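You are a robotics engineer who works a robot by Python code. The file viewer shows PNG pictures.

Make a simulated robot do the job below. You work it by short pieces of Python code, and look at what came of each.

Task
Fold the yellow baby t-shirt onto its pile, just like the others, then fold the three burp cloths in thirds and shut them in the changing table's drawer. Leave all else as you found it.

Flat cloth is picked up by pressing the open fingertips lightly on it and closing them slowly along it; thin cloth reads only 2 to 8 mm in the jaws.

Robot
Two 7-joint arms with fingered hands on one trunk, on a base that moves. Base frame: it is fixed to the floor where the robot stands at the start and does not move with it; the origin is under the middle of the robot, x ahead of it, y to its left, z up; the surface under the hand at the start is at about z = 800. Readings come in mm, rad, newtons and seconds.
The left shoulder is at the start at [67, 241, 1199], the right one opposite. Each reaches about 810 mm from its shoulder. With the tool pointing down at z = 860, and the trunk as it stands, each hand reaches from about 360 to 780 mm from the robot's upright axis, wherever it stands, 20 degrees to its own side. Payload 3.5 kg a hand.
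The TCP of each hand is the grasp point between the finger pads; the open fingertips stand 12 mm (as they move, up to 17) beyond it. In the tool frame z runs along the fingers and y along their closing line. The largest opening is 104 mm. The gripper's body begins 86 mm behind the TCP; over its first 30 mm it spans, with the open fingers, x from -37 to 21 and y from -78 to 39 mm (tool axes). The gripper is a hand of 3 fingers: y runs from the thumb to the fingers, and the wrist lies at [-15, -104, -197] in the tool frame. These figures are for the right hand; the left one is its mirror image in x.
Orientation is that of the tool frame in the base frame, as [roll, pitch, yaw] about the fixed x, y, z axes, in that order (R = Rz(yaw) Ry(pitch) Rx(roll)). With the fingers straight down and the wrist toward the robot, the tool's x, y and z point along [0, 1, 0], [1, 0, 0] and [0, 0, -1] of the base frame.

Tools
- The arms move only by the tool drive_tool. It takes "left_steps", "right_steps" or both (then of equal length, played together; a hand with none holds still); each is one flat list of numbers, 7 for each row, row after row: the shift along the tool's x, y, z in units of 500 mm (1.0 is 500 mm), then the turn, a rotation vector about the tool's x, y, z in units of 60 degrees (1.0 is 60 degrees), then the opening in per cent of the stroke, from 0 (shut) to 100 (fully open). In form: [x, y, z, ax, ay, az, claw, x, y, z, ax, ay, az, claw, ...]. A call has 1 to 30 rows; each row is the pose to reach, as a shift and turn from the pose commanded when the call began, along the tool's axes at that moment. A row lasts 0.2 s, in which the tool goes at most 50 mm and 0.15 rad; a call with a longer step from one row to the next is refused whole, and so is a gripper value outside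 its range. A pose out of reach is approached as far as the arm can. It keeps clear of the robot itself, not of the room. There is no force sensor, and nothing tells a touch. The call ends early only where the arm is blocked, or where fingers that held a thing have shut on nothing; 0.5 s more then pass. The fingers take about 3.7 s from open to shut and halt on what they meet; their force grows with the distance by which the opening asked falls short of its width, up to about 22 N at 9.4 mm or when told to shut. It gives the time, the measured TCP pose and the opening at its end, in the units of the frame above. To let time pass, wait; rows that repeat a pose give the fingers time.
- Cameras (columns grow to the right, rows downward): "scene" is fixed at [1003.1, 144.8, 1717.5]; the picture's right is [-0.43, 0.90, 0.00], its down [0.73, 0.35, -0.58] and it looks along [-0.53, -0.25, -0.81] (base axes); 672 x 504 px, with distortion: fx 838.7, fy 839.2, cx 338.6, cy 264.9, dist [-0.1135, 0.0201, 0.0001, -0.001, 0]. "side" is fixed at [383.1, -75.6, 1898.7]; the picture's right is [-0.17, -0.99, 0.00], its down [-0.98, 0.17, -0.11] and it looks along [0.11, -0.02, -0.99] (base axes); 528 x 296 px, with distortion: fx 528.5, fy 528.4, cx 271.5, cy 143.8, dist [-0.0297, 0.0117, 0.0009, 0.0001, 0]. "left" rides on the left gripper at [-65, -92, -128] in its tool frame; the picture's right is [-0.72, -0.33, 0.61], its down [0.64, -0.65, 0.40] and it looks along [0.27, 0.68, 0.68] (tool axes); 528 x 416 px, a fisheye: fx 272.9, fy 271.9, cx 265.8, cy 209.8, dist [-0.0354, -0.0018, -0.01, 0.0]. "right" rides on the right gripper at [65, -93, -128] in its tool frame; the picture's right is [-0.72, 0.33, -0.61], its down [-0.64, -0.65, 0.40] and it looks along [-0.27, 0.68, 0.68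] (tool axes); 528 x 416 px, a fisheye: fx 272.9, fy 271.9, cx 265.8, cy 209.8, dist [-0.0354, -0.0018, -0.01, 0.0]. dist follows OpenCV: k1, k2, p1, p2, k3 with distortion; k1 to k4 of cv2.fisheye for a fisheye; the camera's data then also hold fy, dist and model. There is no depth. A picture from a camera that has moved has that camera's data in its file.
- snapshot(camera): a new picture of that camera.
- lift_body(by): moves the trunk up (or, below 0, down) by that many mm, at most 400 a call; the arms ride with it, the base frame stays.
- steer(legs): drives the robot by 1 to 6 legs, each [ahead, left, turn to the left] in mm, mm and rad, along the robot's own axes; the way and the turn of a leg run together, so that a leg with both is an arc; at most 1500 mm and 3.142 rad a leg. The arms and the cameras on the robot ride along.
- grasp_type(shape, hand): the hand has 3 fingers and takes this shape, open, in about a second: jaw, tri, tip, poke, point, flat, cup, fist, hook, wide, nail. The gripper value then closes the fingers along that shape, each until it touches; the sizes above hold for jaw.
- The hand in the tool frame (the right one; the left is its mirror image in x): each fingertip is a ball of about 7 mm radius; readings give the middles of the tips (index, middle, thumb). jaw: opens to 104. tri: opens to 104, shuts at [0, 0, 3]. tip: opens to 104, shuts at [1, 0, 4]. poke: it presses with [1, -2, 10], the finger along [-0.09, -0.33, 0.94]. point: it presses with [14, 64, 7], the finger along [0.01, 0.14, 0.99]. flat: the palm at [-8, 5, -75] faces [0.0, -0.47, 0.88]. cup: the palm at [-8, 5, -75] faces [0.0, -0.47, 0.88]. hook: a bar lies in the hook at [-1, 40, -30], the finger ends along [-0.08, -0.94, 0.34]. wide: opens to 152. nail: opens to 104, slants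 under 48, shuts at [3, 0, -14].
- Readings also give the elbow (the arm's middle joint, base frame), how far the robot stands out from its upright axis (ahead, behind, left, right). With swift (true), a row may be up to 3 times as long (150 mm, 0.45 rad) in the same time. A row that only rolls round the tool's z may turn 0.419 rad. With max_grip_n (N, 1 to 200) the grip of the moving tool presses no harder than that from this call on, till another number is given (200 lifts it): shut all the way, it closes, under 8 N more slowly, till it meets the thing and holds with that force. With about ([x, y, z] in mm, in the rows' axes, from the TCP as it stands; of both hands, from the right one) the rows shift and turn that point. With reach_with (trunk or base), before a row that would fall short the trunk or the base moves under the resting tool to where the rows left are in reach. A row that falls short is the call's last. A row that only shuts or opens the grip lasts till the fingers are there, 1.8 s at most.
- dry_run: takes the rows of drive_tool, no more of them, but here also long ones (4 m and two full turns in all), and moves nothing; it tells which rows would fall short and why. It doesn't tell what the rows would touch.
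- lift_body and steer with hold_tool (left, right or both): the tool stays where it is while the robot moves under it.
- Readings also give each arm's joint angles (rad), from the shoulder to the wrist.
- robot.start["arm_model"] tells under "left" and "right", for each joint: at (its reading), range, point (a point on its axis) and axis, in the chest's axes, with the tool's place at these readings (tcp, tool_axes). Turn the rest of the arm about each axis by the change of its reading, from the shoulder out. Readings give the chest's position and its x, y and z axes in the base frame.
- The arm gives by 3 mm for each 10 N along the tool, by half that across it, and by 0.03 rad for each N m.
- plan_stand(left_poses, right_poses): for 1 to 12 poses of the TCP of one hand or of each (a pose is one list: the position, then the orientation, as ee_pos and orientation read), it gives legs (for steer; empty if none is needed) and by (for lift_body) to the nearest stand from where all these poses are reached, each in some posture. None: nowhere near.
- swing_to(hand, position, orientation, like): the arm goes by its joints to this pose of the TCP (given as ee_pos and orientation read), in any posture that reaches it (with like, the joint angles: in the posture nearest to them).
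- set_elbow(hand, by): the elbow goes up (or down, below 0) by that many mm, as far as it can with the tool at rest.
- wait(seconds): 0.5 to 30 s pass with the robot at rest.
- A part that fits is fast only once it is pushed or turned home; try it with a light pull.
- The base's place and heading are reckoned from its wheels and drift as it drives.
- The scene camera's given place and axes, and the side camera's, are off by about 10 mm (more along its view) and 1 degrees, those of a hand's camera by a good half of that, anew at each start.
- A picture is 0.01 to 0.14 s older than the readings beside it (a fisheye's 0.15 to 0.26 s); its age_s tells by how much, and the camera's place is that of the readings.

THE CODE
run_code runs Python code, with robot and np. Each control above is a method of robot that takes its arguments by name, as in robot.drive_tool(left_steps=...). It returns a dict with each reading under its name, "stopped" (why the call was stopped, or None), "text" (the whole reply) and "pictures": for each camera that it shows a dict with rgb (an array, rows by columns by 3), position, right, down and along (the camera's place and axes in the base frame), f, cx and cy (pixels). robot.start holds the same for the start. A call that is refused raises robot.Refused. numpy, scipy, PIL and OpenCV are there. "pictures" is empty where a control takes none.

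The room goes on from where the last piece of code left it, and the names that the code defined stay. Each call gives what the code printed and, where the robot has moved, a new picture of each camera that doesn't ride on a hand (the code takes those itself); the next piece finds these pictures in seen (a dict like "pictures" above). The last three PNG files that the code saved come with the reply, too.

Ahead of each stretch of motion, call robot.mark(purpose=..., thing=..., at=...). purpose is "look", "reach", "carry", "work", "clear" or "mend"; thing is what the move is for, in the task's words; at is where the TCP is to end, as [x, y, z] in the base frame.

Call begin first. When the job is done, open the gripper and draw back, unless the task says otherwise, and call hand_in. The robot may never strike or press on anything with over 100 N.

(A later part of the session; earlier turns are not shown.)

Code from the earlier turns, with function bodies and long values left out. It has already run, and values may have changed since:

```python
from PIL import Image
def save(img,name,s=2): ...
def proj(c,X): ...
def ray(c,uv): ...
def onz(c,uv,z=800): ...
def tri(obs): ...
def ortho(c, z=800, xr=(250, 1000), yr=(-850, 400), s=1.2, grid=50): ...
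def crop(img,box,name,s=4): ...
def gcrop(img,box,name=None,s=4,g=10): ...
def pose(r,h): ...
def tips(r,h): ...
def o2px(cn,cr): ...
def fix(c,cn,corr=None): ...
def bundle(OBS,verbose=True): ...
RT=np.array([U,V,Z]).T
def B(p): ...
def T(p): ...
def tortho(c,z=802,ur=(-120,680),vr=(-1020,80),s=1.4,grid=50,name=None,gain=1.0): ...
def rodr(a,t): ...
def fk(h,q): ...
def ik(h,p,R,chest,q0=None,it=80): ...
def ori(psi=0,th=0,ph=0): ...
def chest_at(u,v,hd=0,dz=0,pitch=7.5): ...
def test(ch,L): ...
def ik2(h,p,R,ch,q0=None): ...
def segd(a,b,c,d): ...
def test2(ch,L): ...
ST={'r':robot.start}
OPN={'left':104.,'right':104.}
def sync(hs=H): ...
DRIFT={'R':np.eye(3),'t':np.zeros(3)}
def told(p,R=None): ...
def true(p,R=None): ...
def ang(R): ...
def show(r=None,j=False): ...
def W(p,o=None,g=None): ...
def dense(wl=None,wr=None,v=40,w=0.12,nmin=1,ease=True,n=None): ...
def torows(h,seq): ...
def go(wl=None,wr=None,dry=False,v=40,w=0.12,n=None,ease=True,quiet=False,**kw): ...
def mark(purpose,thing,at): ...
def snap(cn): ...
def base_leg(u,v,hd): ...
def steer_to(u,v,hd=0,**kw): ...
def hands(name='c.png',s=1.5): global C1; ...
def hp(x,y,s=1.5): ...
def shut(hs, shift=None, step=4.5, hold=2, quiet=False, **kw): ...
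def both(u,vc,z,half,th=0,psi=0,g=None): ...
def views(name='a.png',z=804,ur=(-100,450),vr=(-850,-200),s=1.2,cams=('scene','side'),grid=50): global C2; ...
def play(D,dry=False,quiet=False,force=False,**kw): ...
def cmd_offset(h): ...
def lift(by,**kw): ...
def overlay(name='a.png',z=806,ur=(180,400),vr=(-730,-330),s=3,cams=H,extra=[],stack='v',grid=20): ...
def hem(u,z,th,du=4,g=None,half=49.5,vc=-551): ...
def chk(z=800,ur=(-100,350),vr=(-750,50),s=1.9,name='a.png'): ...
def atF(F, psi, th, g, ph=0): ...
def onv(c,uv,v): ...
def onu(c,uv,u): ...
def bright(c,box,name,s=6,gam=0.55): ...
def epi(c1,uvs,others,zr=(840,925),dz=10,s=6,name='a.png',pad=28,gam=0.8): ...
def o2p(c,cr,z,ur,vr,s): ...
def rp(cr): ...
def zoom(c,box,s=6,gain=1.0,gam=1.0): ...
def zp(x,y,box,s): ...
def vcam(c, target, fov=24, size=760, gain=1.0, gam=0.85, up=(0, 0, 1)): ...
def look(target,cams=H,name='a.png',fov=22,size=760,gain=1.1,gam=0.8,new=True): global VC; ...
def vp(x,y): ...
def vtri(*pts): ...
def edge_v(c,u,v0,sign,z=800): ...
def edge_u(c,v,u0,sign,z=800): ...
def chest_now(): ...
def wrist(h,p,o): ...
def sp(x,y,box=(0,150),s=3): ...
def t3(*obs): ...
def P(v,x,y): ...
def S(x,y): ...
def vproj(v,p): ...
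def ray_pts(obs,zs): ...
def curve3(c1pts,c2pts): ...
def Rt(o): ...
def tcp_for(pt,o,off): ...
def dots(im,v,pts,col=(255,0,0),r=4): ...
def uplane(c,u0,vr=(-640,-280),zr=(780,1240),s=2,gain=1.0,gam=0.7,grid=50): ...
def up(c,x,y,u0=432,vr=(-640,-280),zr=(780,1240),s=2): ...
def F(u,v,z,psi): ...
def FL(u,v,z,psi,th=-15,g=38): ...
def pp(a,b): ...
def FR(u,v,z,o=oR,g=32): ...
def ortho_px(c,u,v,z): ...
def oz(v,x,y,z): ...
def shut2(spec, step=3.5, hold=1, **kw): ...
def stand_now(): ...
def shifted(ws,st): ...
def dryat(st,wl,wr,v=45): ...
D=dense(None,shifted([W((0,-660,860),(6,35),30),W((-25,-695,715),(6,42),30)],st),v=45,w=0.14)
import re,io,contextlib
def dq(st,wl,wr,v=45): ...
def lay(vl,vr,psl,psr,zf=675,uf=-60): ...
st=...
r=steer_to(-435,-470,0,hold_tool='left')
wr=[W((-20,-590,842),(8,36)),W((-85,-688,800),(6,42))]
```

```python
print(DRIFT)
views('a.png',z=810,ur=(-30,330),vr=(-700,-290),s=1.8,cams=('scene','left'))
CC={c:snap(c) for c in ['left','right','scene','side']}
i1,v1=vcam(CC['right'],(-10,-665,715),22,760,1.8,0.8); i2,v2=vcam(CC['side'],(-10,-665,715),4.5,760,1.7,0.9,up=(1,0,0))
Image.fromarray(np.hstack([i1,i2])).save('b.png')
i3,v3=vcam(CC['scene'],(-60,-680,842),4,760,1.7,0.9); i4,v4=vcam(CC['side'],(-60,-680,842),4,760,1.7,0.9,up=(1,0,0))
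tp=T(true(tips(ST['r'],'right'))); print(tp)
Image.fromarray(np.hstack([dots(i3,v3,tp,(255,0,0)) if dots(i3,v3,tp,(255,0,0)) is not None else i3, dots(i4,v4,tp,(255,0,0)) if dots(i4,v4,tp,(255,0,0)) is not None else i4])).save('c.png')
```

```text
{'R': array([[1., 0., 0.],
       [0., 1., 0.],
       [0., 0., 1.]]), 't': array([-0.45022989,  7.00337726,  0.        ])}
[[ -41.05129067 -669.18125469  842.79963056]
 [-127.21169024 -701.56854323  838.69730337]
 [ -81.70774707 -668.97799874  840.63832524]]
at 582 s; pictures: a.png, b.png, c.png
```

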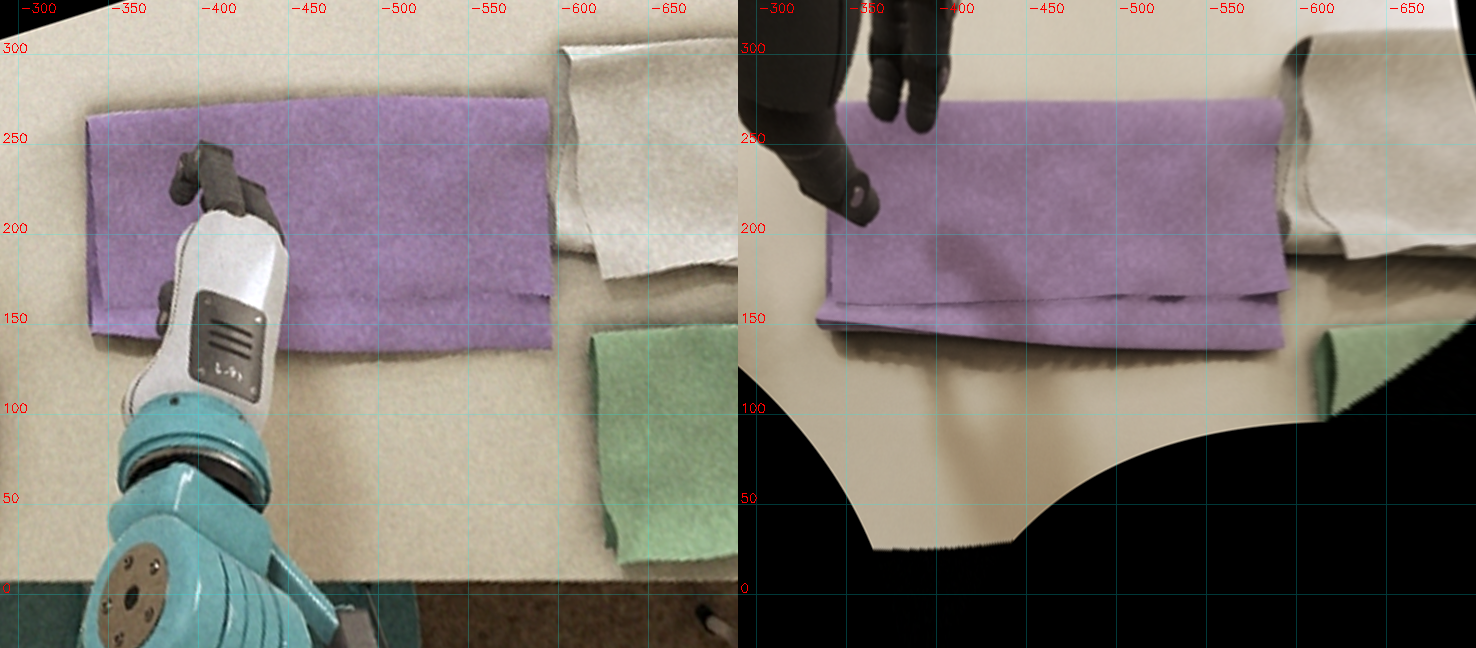

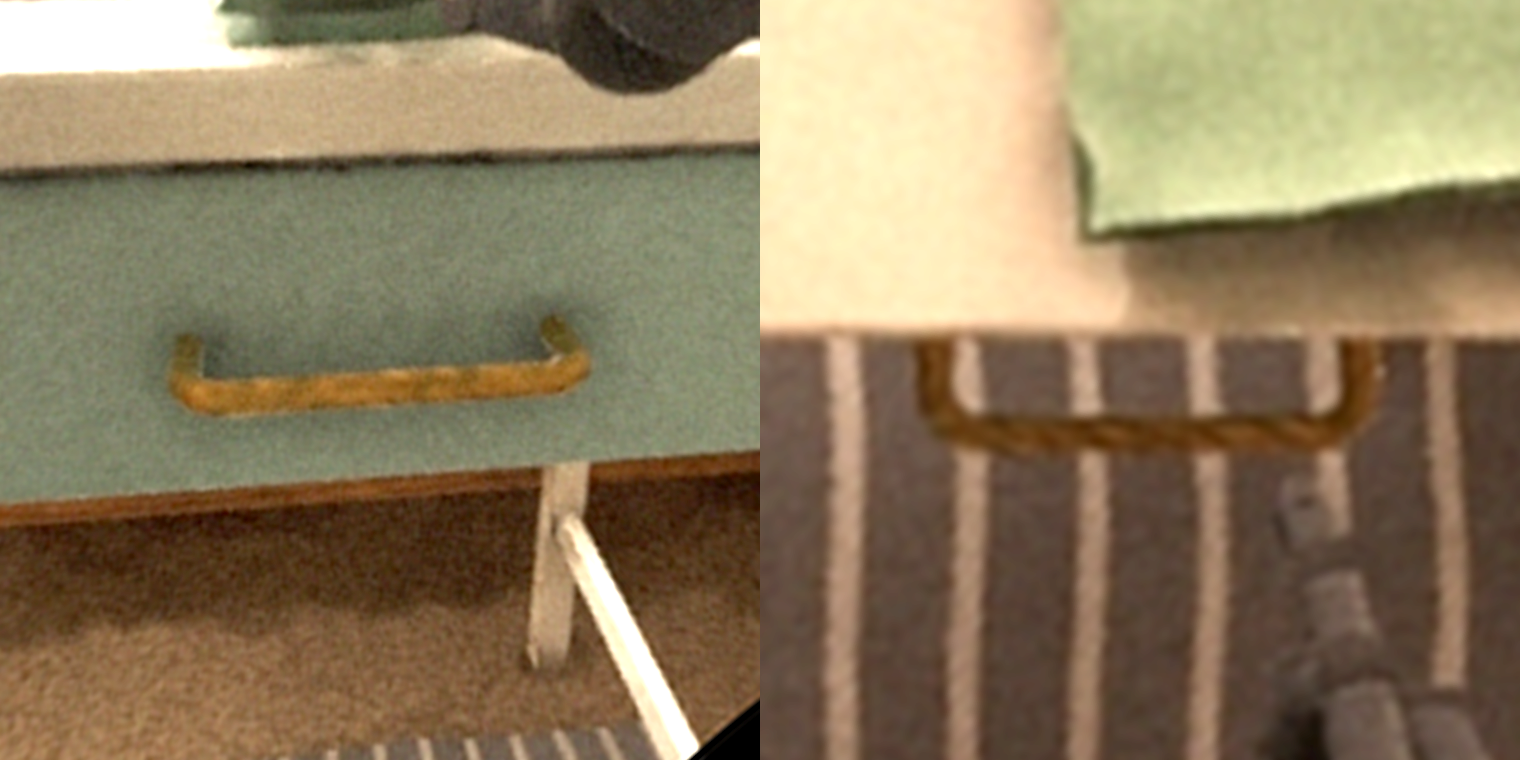

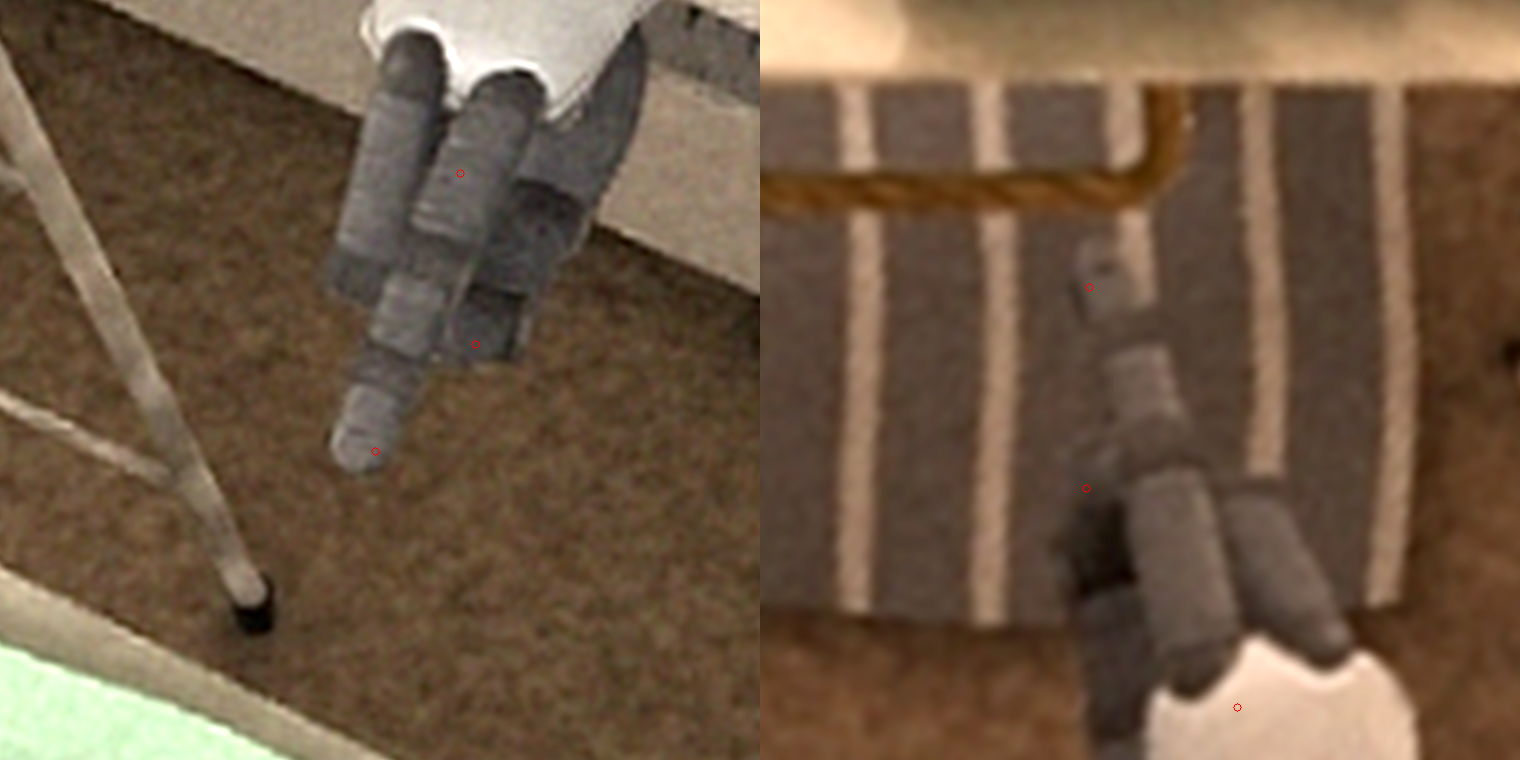

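```python
DRIFT['t']=DRIFT['t']+RT@np.array([1.0,-3.3,0])
CC={c:snap(c) for c in ['left','right','scene','side']}
i1,v1=vcam(CC['right'],(-10,-665,715),22,760,1.8,0.8); i2,v2=vcam(CC['side'],(-10,-665,715),4.5,760,1.7,0.9,up=(1,0,0))
Image.fromarray(np.hstack([i1,i2])).save('b.png')
im=uplane(CC['right'],0,(-960,-400),(620,830)); 
Image.fromarray(np.clip(im*1.7,0,255).astype(np.uint8)).save('a.png')
```

```text
at 582 s; pictures: b.png, a.png
```

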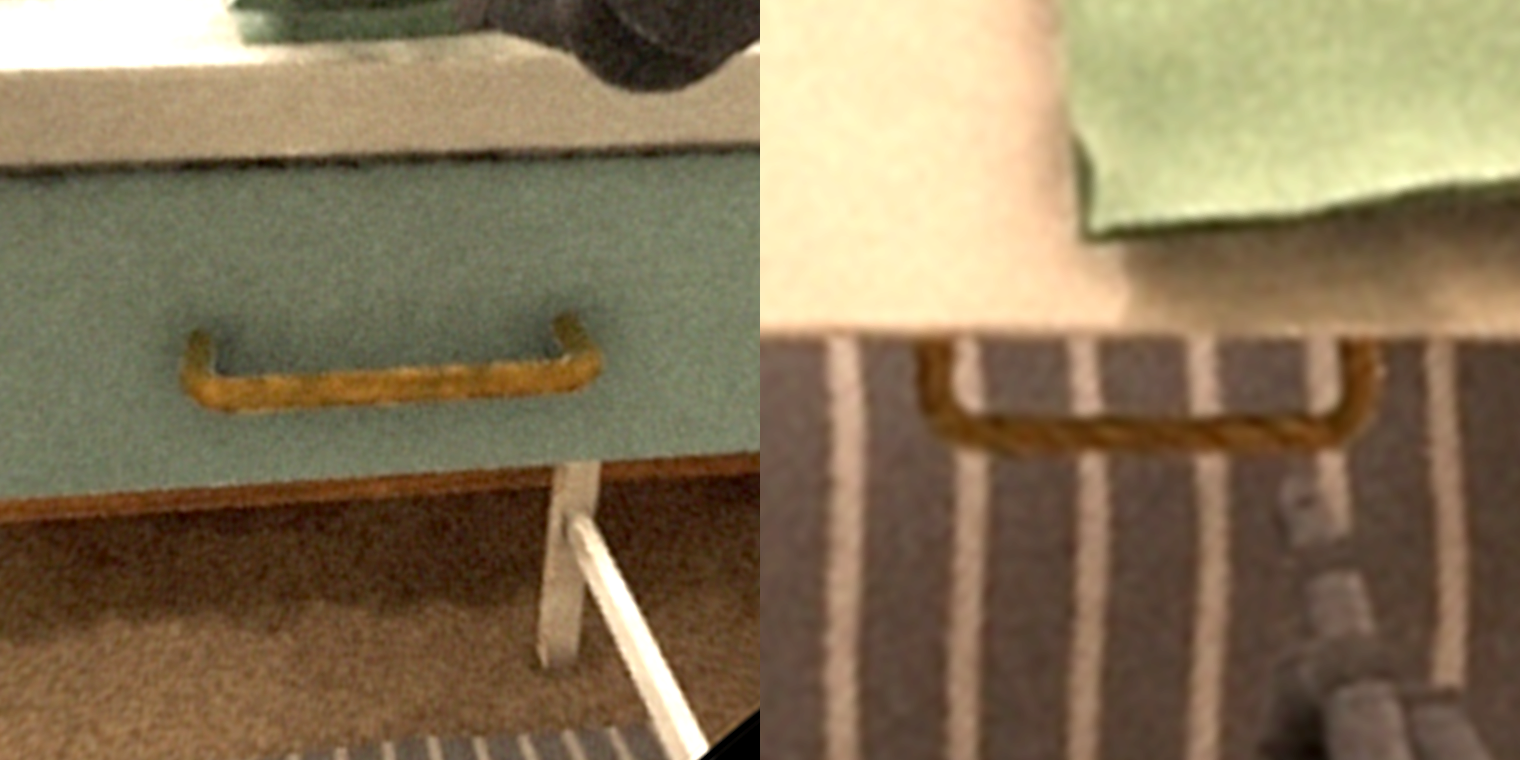

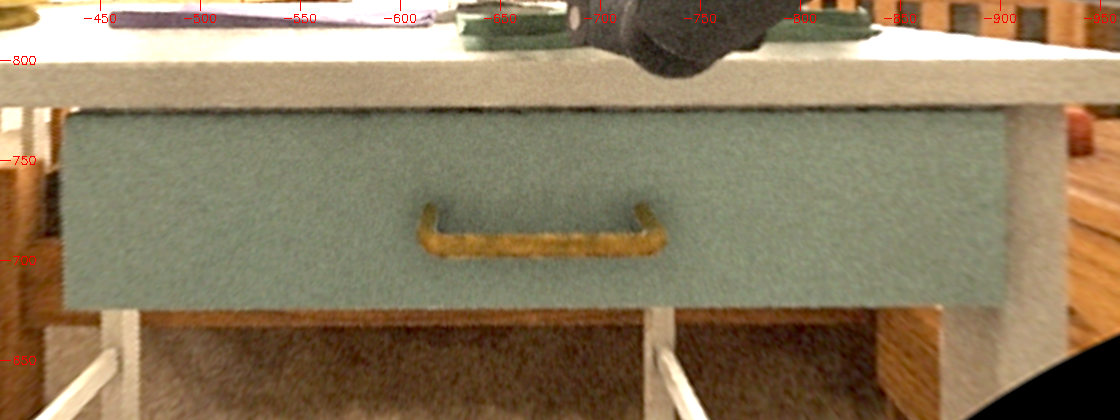

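```python
print('bar L',t3(P(v1,222,395),P(v2,215,430)),'bar R',t3(P(v1,572,377),P(v2,570,431)),'mid',t3(P(v1,400,386),P(v2,392,435)))
def on_u(c,px,u0):
    d=RT.T@np.reshape(ray(c,px),3); p=T(c['position']); return np.round(p+d*(u0-p[0])/d[0],1)
def on_z(c,px,z): return np.round(T(onz(c,px,z))[0],1)
for z in (717,720,723): print(z,'roots',on_z(*P(v1,199,338),z),on_z(*P(v1,568,322),z),'bar',on_z(*P(v1,400,386),z), 'side bar',on_z(*P(v2,392,435),z),on_z(*P(v2,172,345),z),on_z(*P(v2,603,345),z))
print('table edge side',on_z(*P(v2,392,333),800)); print(T(CC['right']['position']))
```

```text
bar L (array([ -22.4, -621.6,  719.5]), [[0.0, 0.1], [-0.0, 0.0]]) bar R (array([ -23.2, -714.9,  719.7]), [[-1.5, -0.7], [0.7, -0.1]]) mid (array([ -23.8, -667.9,  720. ]), [[-1.0, -0.5], [0.4, -0.1]])
717 roots [  19.1 -612.7  717. ] [  18.5 -727.7  717. ] bar [ -17.9 -669.7  717. ] side bar [ -23.8 -667.6  717. ] [  -1.3 -611.3  717. ] [  -1.1 -722.8  717. ]
720 roots [  12.7 -613.4  720. ] [  12.1 -725.5  720. ] bar [ -23.4 -669.   720. ] side bar [ -23.8 -666.9  720. ] [  -1.3 -610.7  720. ] [  -1.1 -721.9  720. ]
723 roots [   6.3 -614.1  723. ] [   5.7 -723.4  723. ] bar [ -28.9 -668.2  723. ] side bar [ -23.7 -666.1  723. ] [  -1.3 -610.1  723. ] [  -1.2 -721.   723. ]
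table edge side [   1.2 -647.2  800. ]
[-243.79067832 -639.82070127  840.33125339]
at 582 s; pictures: none, as the robot has not moved
```

```python
mark('reach',"changing table's drawer",(-18,-690,714))
r=robot.grasp_type(shape='jaw',hand='right'); ST['r']=r; OPN['right']=100
o=(10,42)
go(None,[W((-64,-696,766),o,40),W((-40,-694,738),o,24),W((-18.5,-690,714),o,22)],v=[30,15,10])
CC={c:snap(c) for c in ['right','side']}
i1,v1=vcam(CC['right'],(-15,-685,718),17,760,1.8,0.8); i2,v2=vcam(CC['side'],(-10,-680,720),3.5,760,1.7,0.9,up=(1,0,0))
Image.fromarray(np.hstack([i1,i2])).save('b.png')
print(np.round(T(true(tips(ST['r'],'right'))),1))
```

```text
t 587.3 stopped None base [-19.6, -226.4, 0.139] chest [30.9, -222.3, 1191.5]
  left [ 218.  -386.6  858.1] [-19.8 -12.1   0.1] open 35.4 err [-0.   0.4 -0.3] tipz [848.  848.9 860.1] elb [ -69. -202. 1102.]
  right [ -18.5 -690.6  714.1] [ 9.9 42.  -0.2] open 22.5 err [ 0.  -0.6  0.1] tipz [724.9 721.8 708.1] elb [-223. -917. 1008.]
[[  -2.4 -682.3  724.9]
 [  -4.2 -698.3  721.8]
 [ -23.6 -690.9  708.1]]
at 587 s; pictures: scene, side, b.png
```

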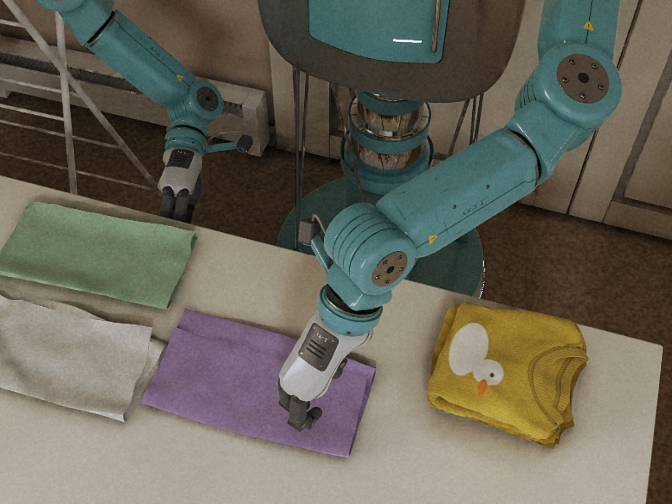

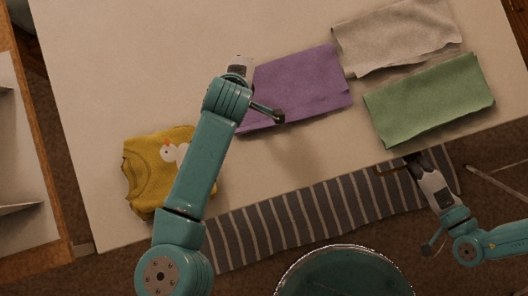

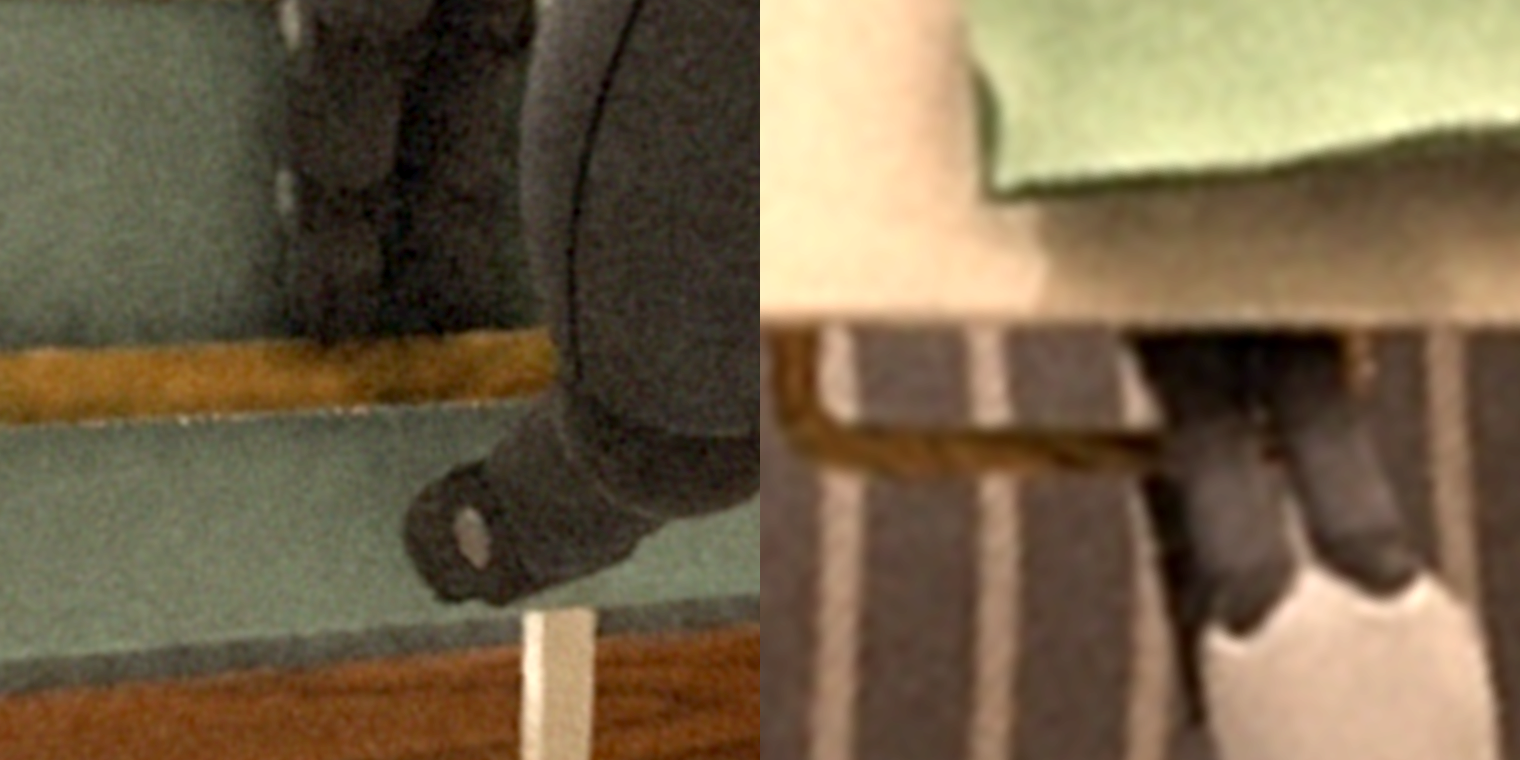

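```python
rs=robot.snapshot(camera='right'); print([k for k in rs][:8]); print(rs.get('right_fingertips'), ST['r']['right_fingertips'])
mark('reach',"changing table's drawer",(-18,-690,712))
go(None,[W((-18,-690,712),o,13)],n=2,ease=False,quiet=True)
go(None,[W((-18,-690,712),o,0)],n=1,ease=False)
print(np.round(T(true(tips(ST['r'],'right'))),1))
mark('work',"changing table's drawer",(-243,-692,712))
go(None,[W((-58,-690,712),(10,40),0)],v=9)
print(np.round(T(true(tips(ST['r'],'right'))),1))
CC={c:snap(c) for c in ['right','side']}
i1,v1=vcam(CC['right'],(-55,-685,718),17,760,1.8,0.8); i2,v2=vcam(CC['side'],(-40,-665,720),7,760,1.7,0.9,up=(1,0,0))
Image.fromarray(np.hstack([i1,i2])).save('b.png')
```

```text
['stopped', 'text', 'taken', 'pictures']
None [[5.4, 20.1, 3.5], [-10.1, 14.6, 2.8], [0.6, -7.8, 1.0]]
t 589.5 stopped None base [-19.5, -226.4, 0.139] chest [31.5, -222.2, 1191.3]
  left [ 218.3 -386.6  857.7] [-19.8 -12.2   0.1] open 35.4 err [ 0.3  0.5 -0.7] tipz [847.6 848.5 859.7] elb [ -69. -202. 1102.]
  right [ -16.5 -689.9  710.4] [ 9.9 41.9 -0.2] open 2.3 err [ 1.5  0.1 -1.6] tipz [711.8 710.8 708.6] elb [-221. -915. 1007.]
[[ -11.9 -687.   711.8]
 [ -12.  -699.8  710.8]
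 [ -19.  -689.9  708.6]]
t 591.1 stopped None base [-19.5, -226.4, 0.139] chest [31.7, -222.5, 1191.7]
  left [ 218.6 -386.9  857.6] [-19.8 -12.2   0.1] open 35.4 err [ 0.5  0.1 -0.8] tipz [847.5 848.4 859.6] elb [ -69. -202. 1102.]
  right [ -54.1 -691.8  710.1] [ 9.9 40.1 -0.3] open 0.2 err [ 3.9 -1.8 -1.9] tipz [710.9 708.7 708.7] elb [-233. -921. 1007.]
[[ -49.4 -684.5  710.9]
 [ -52.2 -701.9  708.7]
 [ -55.7 -690.7  708.7]]
at 591 s; pictures: scene, side, b.png
```

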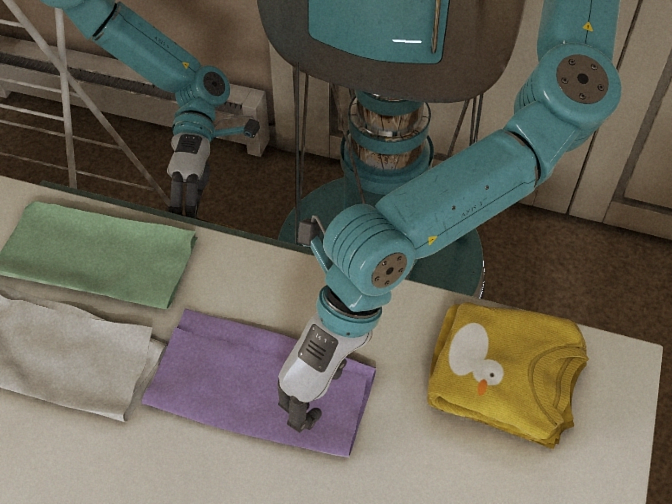

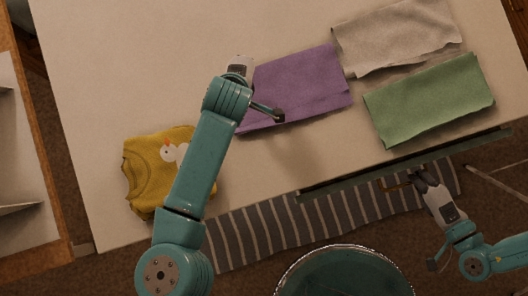

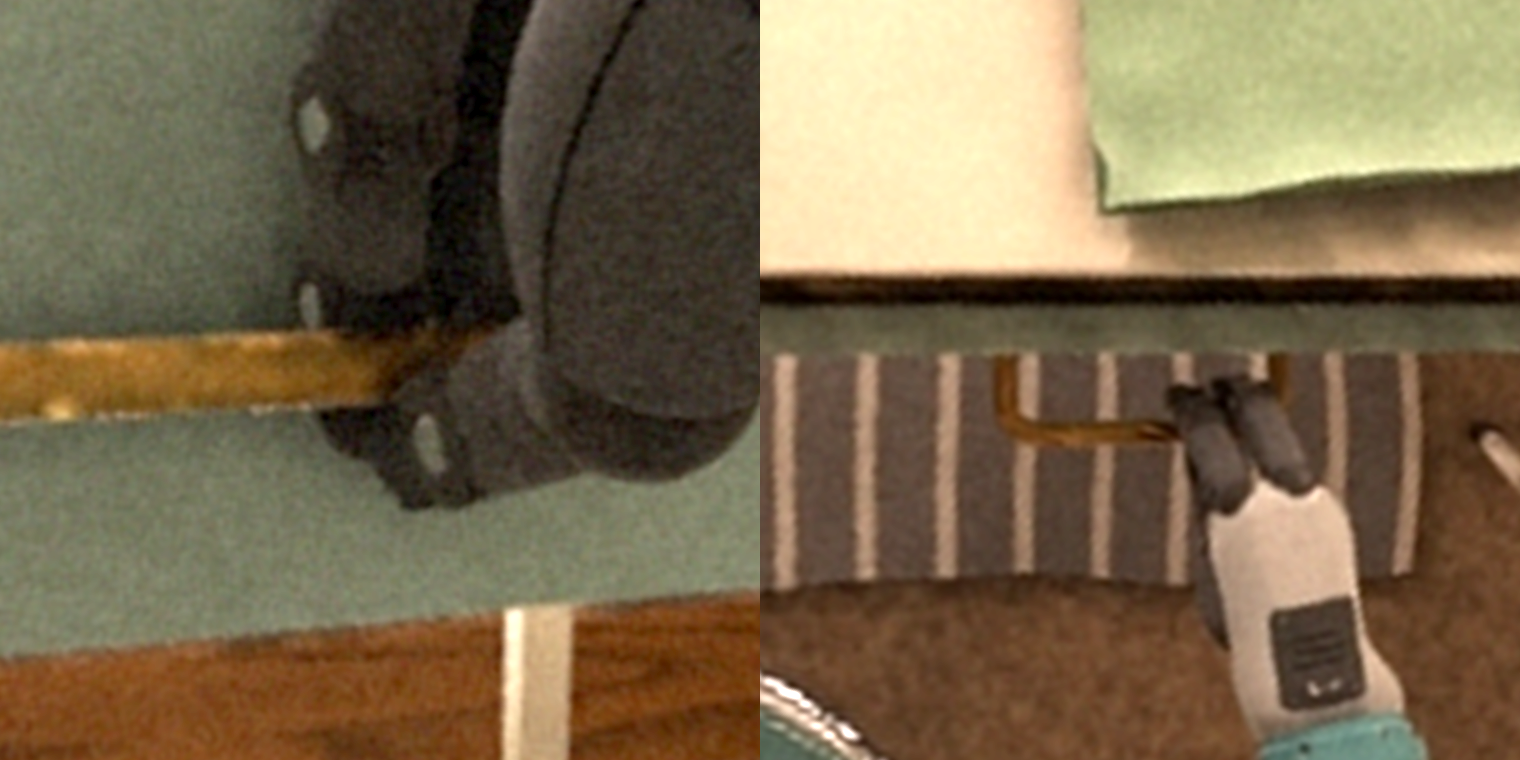

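```python
mark('work',"changing table's drawer",(-246,-692,711))
go(None,[W((-150,-691,711),(10,34),0),W((-246,-691,711),(10,28),0)],v=19)
views('a.png',z=774,ur=(-330,120),vr=(-960,-400),s=1.35)
hands()
```

```text
t 593.7 stopped None base [-19.5, -226.5, 0.139] chest [31.6, -222.3, 1191.4]
  left [ 218.5 -386.7  857.7] [-19.8 -12.2   0.1] open 35.4 err [ 0.5  0.3 -0.7] tipz [847.6 848.5 859.7] elb [ -69. -202. 1102.]
  right [-241.4 -691.3  708.7] [ 9.6 28.  -0.2] open 0.0 err [ 4.6 -0.3 -2.3] tipz [708.7 707.3 708.2] elb [-316. -940.  993.]
at 594 s; pictures: scene, side, a.png, c.png
```

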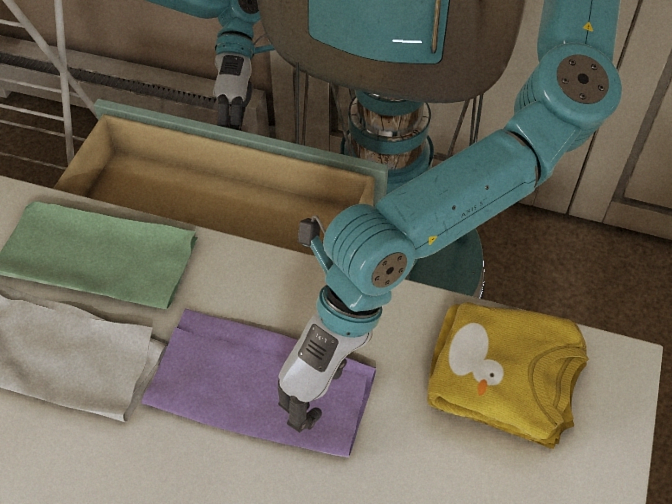

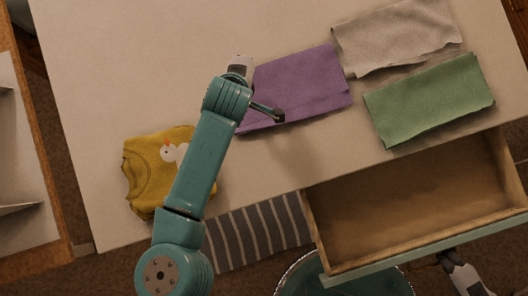

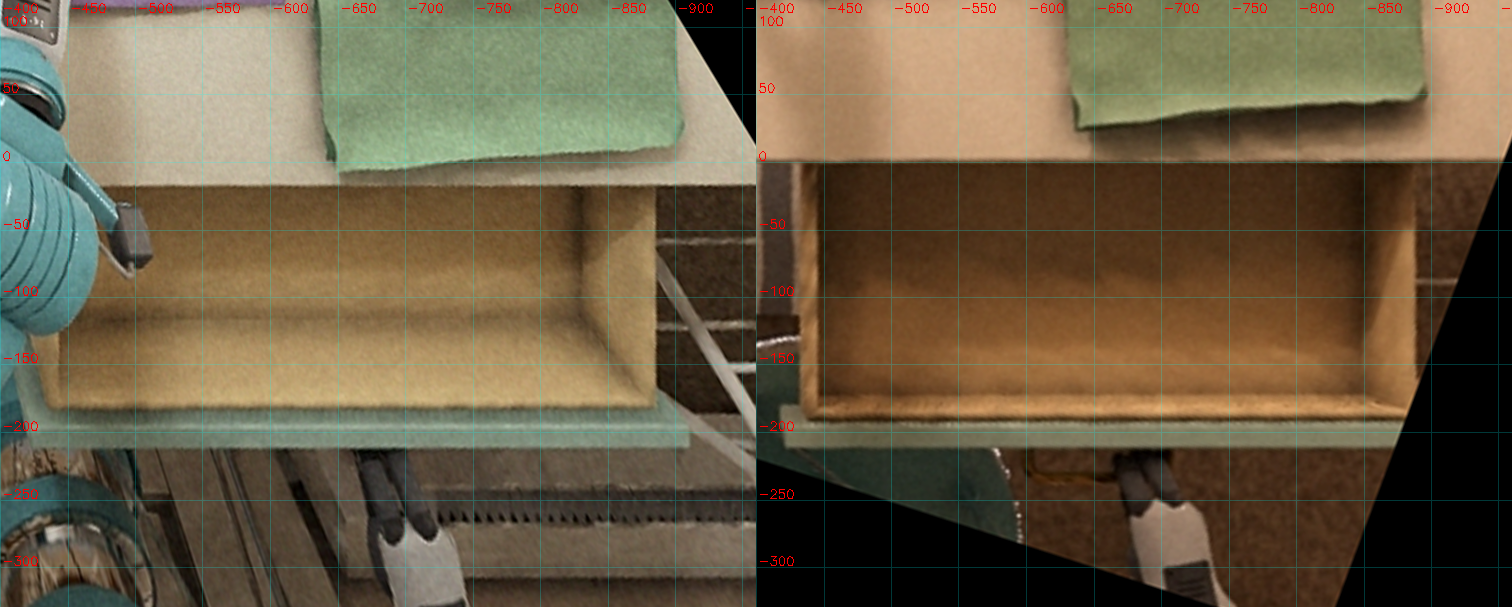

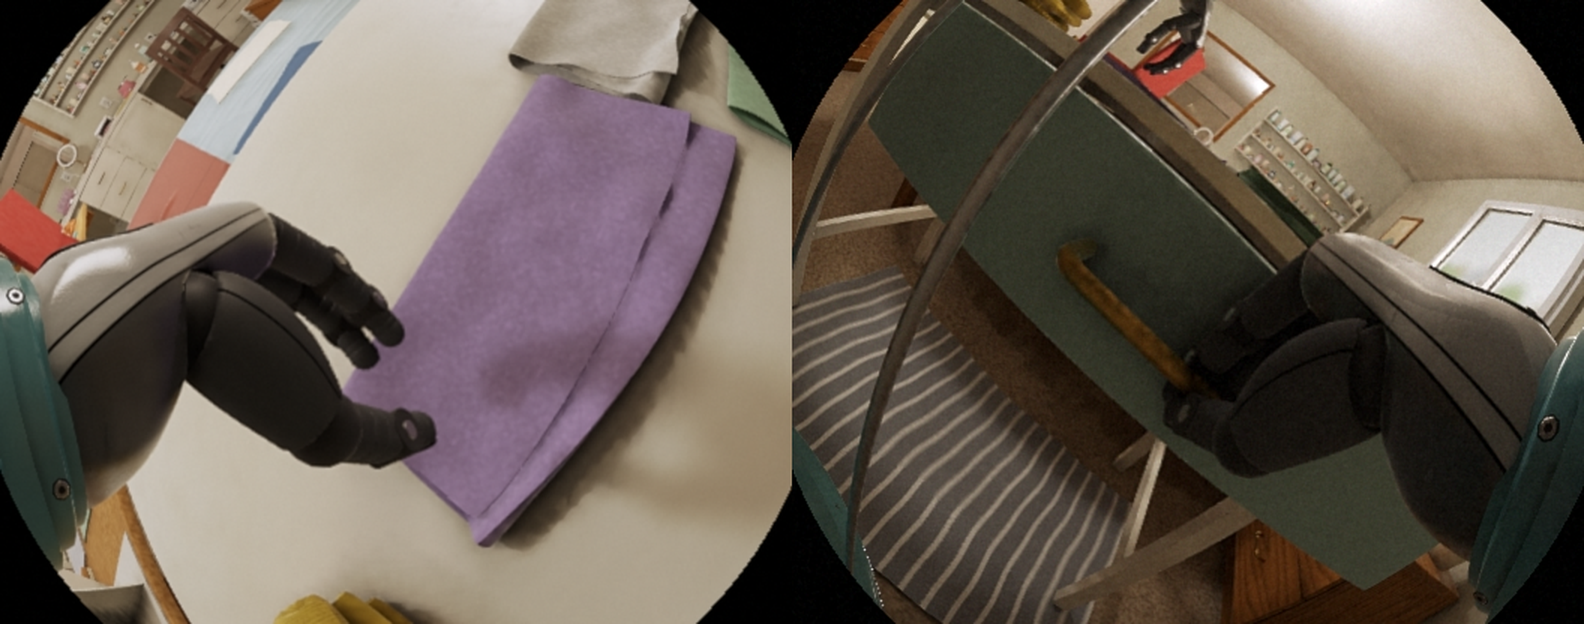

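```python
def opx(c,x,y,z=774,ur=(-330,120),vr=(-960,-400),s=1.35): return (c,proj(c,B(np.array([ur[1]-y/s,vr[1]-x/s,z]))))
print('floor corner R',t3(opx(C2['scene'],582,320),opx(C2['side'],609,396)))
print('top corner R',t3(opx(C2['scene'],650,406),opx(C2['side'],650,412)))
print('left wall',on_z(*opx(C2['side'],64,300),690),on_z(*opx(C2['side'],46,300),765))
st=stand_now()
wr=[W((-252,-696,742),(10,27),22),W((-248,-698,802),(10,26),24),W((-110,-688,825),(10,24),28),W((0,-655,860),(10,18),32),W((160,-592,866),(10,4),36),W((243,-572,838),(10,0.6),36)]
print(dq(st,None,wr))
```

```text
floor corner R (array([-186.4, -887.2,  686.6]), [[-0.4, -0.1], [-0.3, 0.2]])
top corner R (array([-186. , -884.9,  767.9]), [[0.4, 0.1], [0.3, -0.2]])
left wall [-109.3 -452.6  690. ] [-103.  -434.5  765. ]
OK
at 594 s; pictures: scene, side
```

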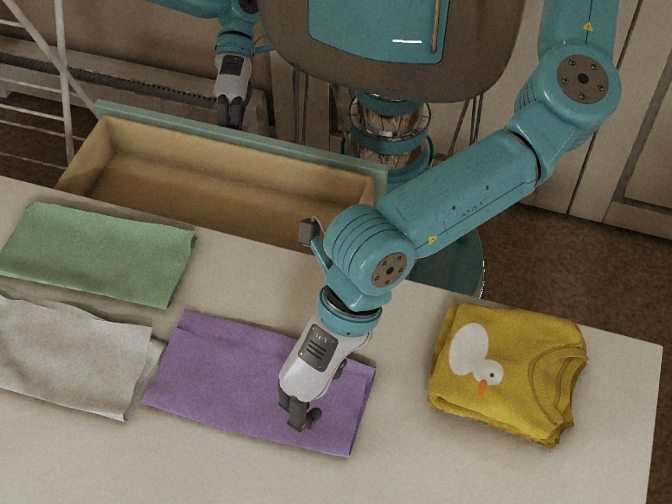

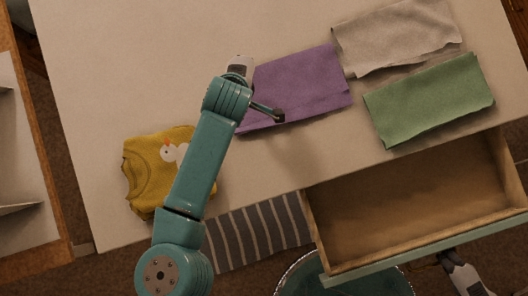

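```python
mark('clear',"changing table's drawer",(-252,-696,742))
go(None,[W((-242.5,-691,710.5),(10,28),13)],n=1,ease=False,quiet=True)
go(None,[W((-242.5,-691,711),(10,28),22)],n=2,ease=False,quiet=True)
go(None,[W((-252,-696,742),(10,27),22),W((-248,-698,802),(10,26),24)],v=[14,28])
mark('reach','purple burp cloth',(240,-470,838))
wr=[W((-110,-688,825),(10,24),28),W((0,-655,860),(10,18),32),W((160,-592,866),(10,4),36),W((240,-572,838),(10,0.6),36)]
wl=[W((220,-384,857),(-18,-10),36),W((223,-380,855),(-15,-7),36),W((228,-374,850),(-10,-2),36),W((232,-370,838),(-8,0.4),36)]
go(wl,wr,v=[40,45,45,25])
overlay('a.png',z=812,ur=(110,310),vr=(-640,-300),s=2.2,stack='h')
CC={c:snap(c) for c in ['left','right']}
look((240,-372,812),cams=(CC['right'],CC['left']),name='b.png',fov=20); VL=VC
look((245,-572,812),cams=(CC['left'],CC['right']),name='c.png',fov=20); VR=VC
```

```text
t 597.4 stopped None base [-19.6, -226.4, 0.139] chest [30.7, -222.3, 1191.6]
  left [ 217.9 -386.7  858. ] [-19.8 -12.1   0.1] open 35.4 err [-0.2  0.3 -0.4] tipz [847.9 848.8 860. ] elb [ -69. -202. 1102.]
  right [-248.  -698.2  802.8] [10.  26.1  0.1] open 23.7 err [-0.  -0.2  0.8] tipz [807.2 807.5 791.6] elb [-335. -982. 1052.]
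t 600.8 stopped None base [-19.6, -226.5, 0.139] chest [30.7, -222.5, 1191.7]
  left [ 232.1 -370.   837.5] [-8.   0.4  0.2] open 35.4 err [ 0.1  0.  -0.5] tipz [832.7 833.6 834. ] elb [ -84. -165. 1076.]
  right [ 239.5 -572.4  838.2] [10.2  0.7 -0.1] open 34.7 err [-0.5 -0.4  0.2] tipz [834.8 835.  834.4] elb [ -73. -779. 1101.]
at 601 s; pictures: scene, side, a.png, b.png, c.png
```

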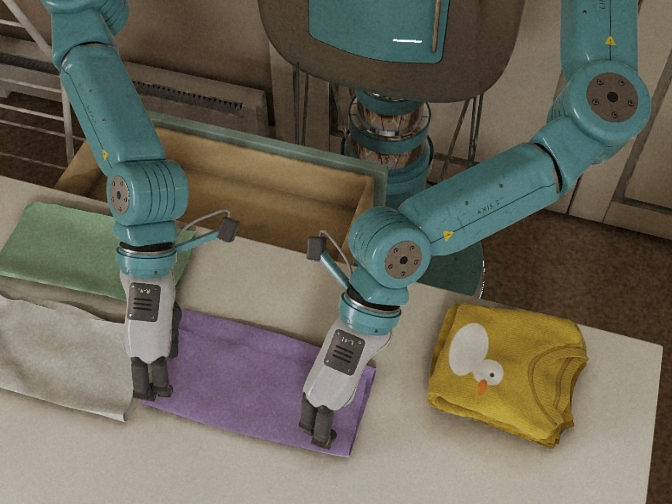

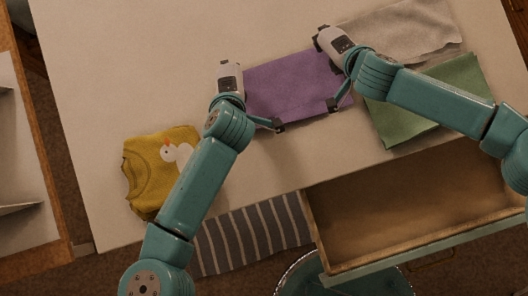

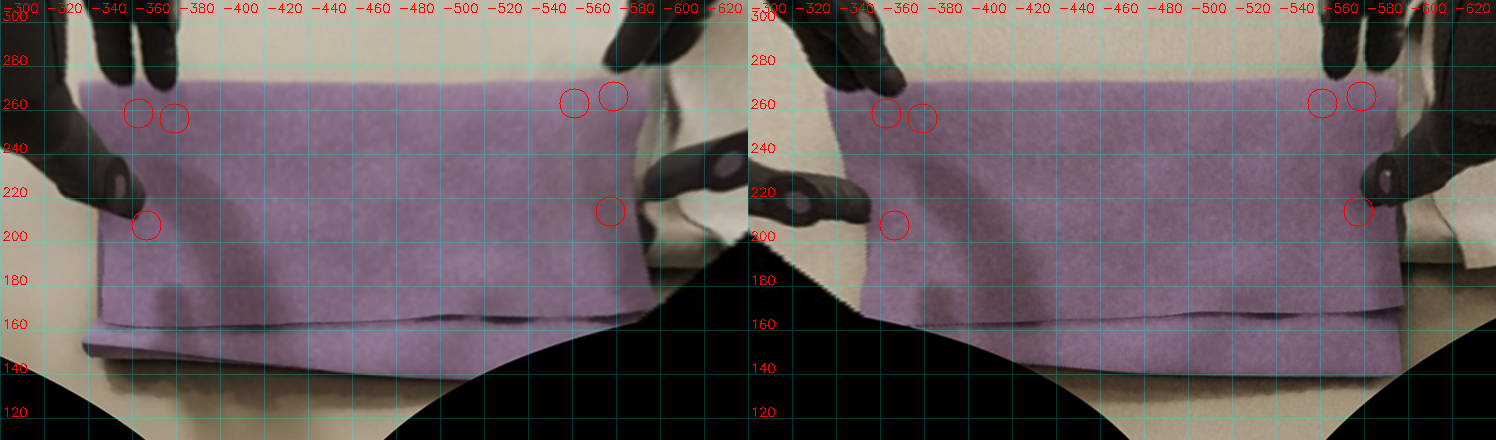

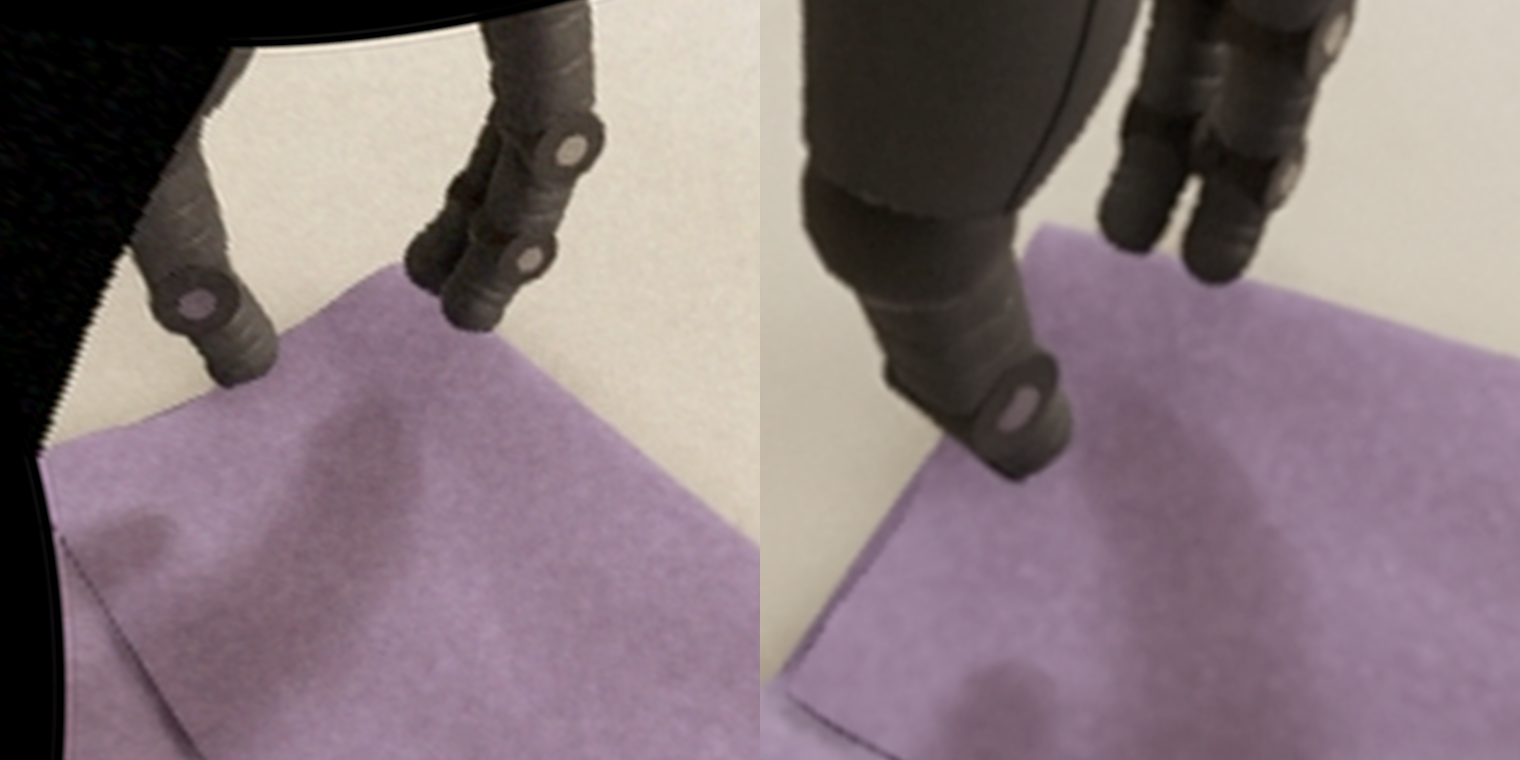

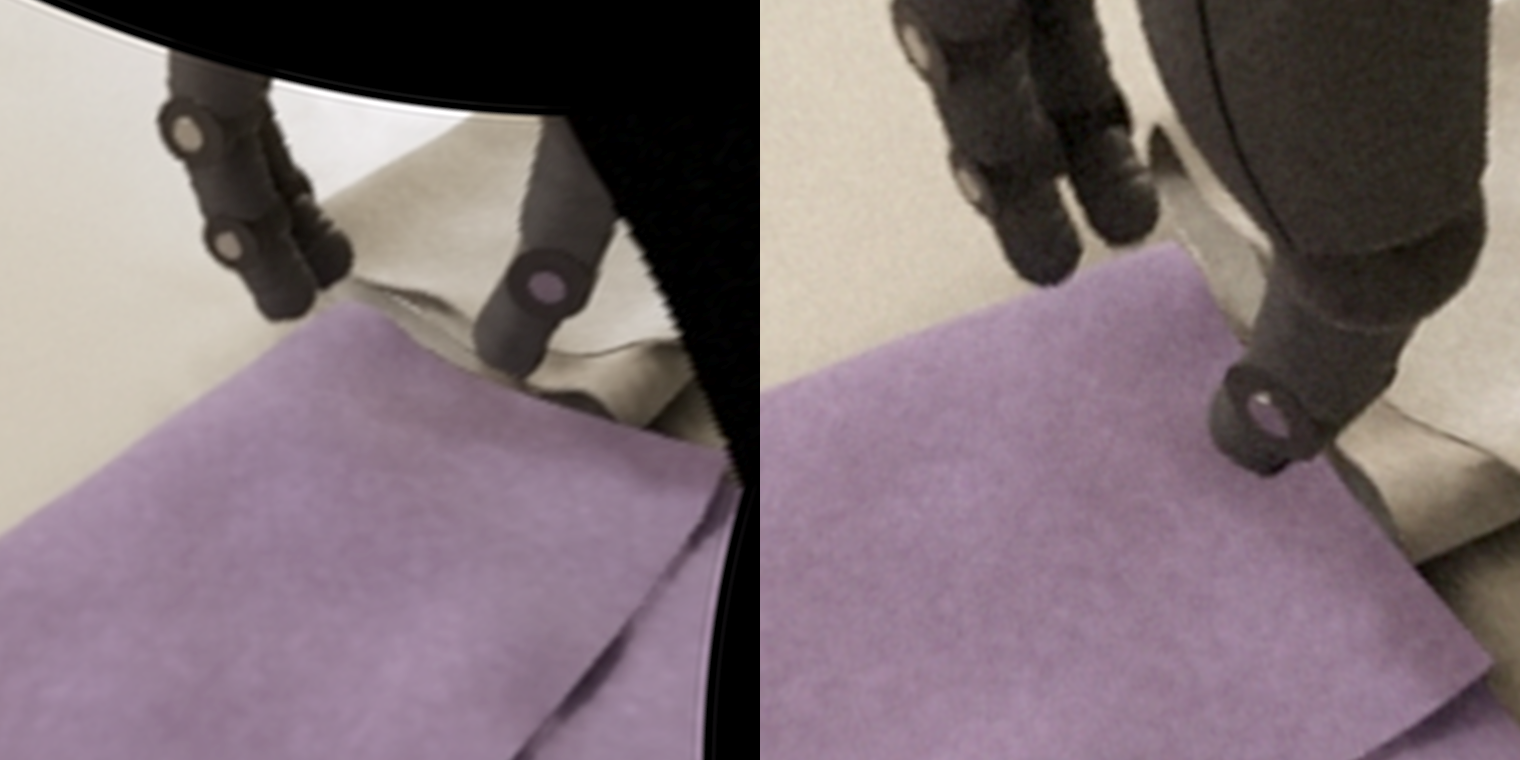

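```python
mark('reach','purple burp cloth',(238,-470,813))
go([W((236,-371,813.2),(-8,0.4),36)],[W((239,-569,813.2),(10,0.6),36)],v=8)
```

```text
t 602.2 stopped None base [-19.6, -226.4, 0.139] chest [29.9, -222.2, 1191.8]
  left [ 236.6 -371.1  816.2] [-8.   0.8  0.2] open 35.6 err [ 0.6 -0.1  3. ] tipz [811.6 813.1 812.6] elb [ -85. -177. 1067.]
  right [ 239.  -569.4  814.9] [10.2  0.9 -0.1] open 35.0 err [ 0.  -0.4  1.7] tipz [811.6 811.8 811. ] elb [ -74. -768. 1092.]
at 602 s; pictures: scene, side
```

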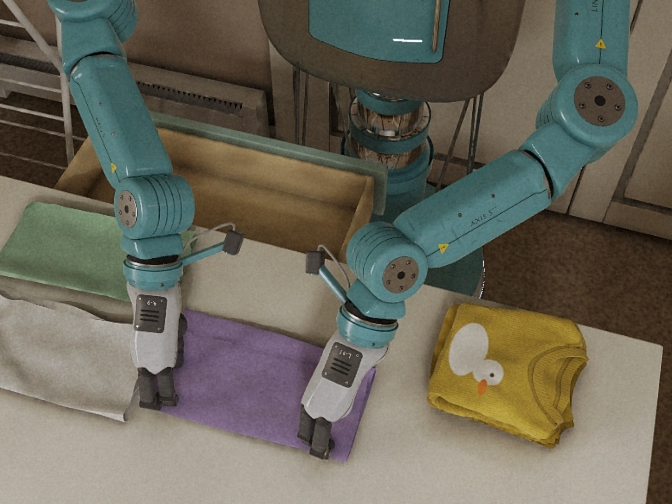

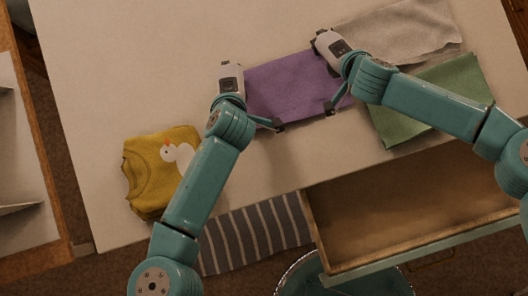

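```python
mark('reach','purple burp cloth',(228,-470,813))
shut2({'left':((-10,1.4,0.5),None),'right':((-10,-1.7,0),None)})
CC={c:snap(c) for c in ['left','right']}
look((226,-372,818),cams=(CC['right'],CC['left']),name='b.png',fov=18); VL=VC
look((230,-572,818),cams=(CC['left'],CC['right']),name='c.png',fov=18); VR=VC
views('a.png',z=808,ur=(60,360),vr=(-660,-270),s=1.9)
```

```text
t 604.4 stopped None base [-19.5, -226.4, 0.139] chest [30.4, -222.3, 1191.6]
  left [ 225.8 -369.   813.9] [-8.   0.4  0.2] open 4.8 err [-0.2  0.6  0.2] tipz [811.3 811.  813.4] elb [ -89. -166. 1064.]
  right [ 229.4 -570.6  815.2] [10.1  1.  -0.1] open 8.7 err [0.4 0.1 2. ] tipz [811.7 812.  815.2] elb [ -77. -779. 1092.]
at 605 s; pictures: scene, side, b.png, c.png, a.png
```

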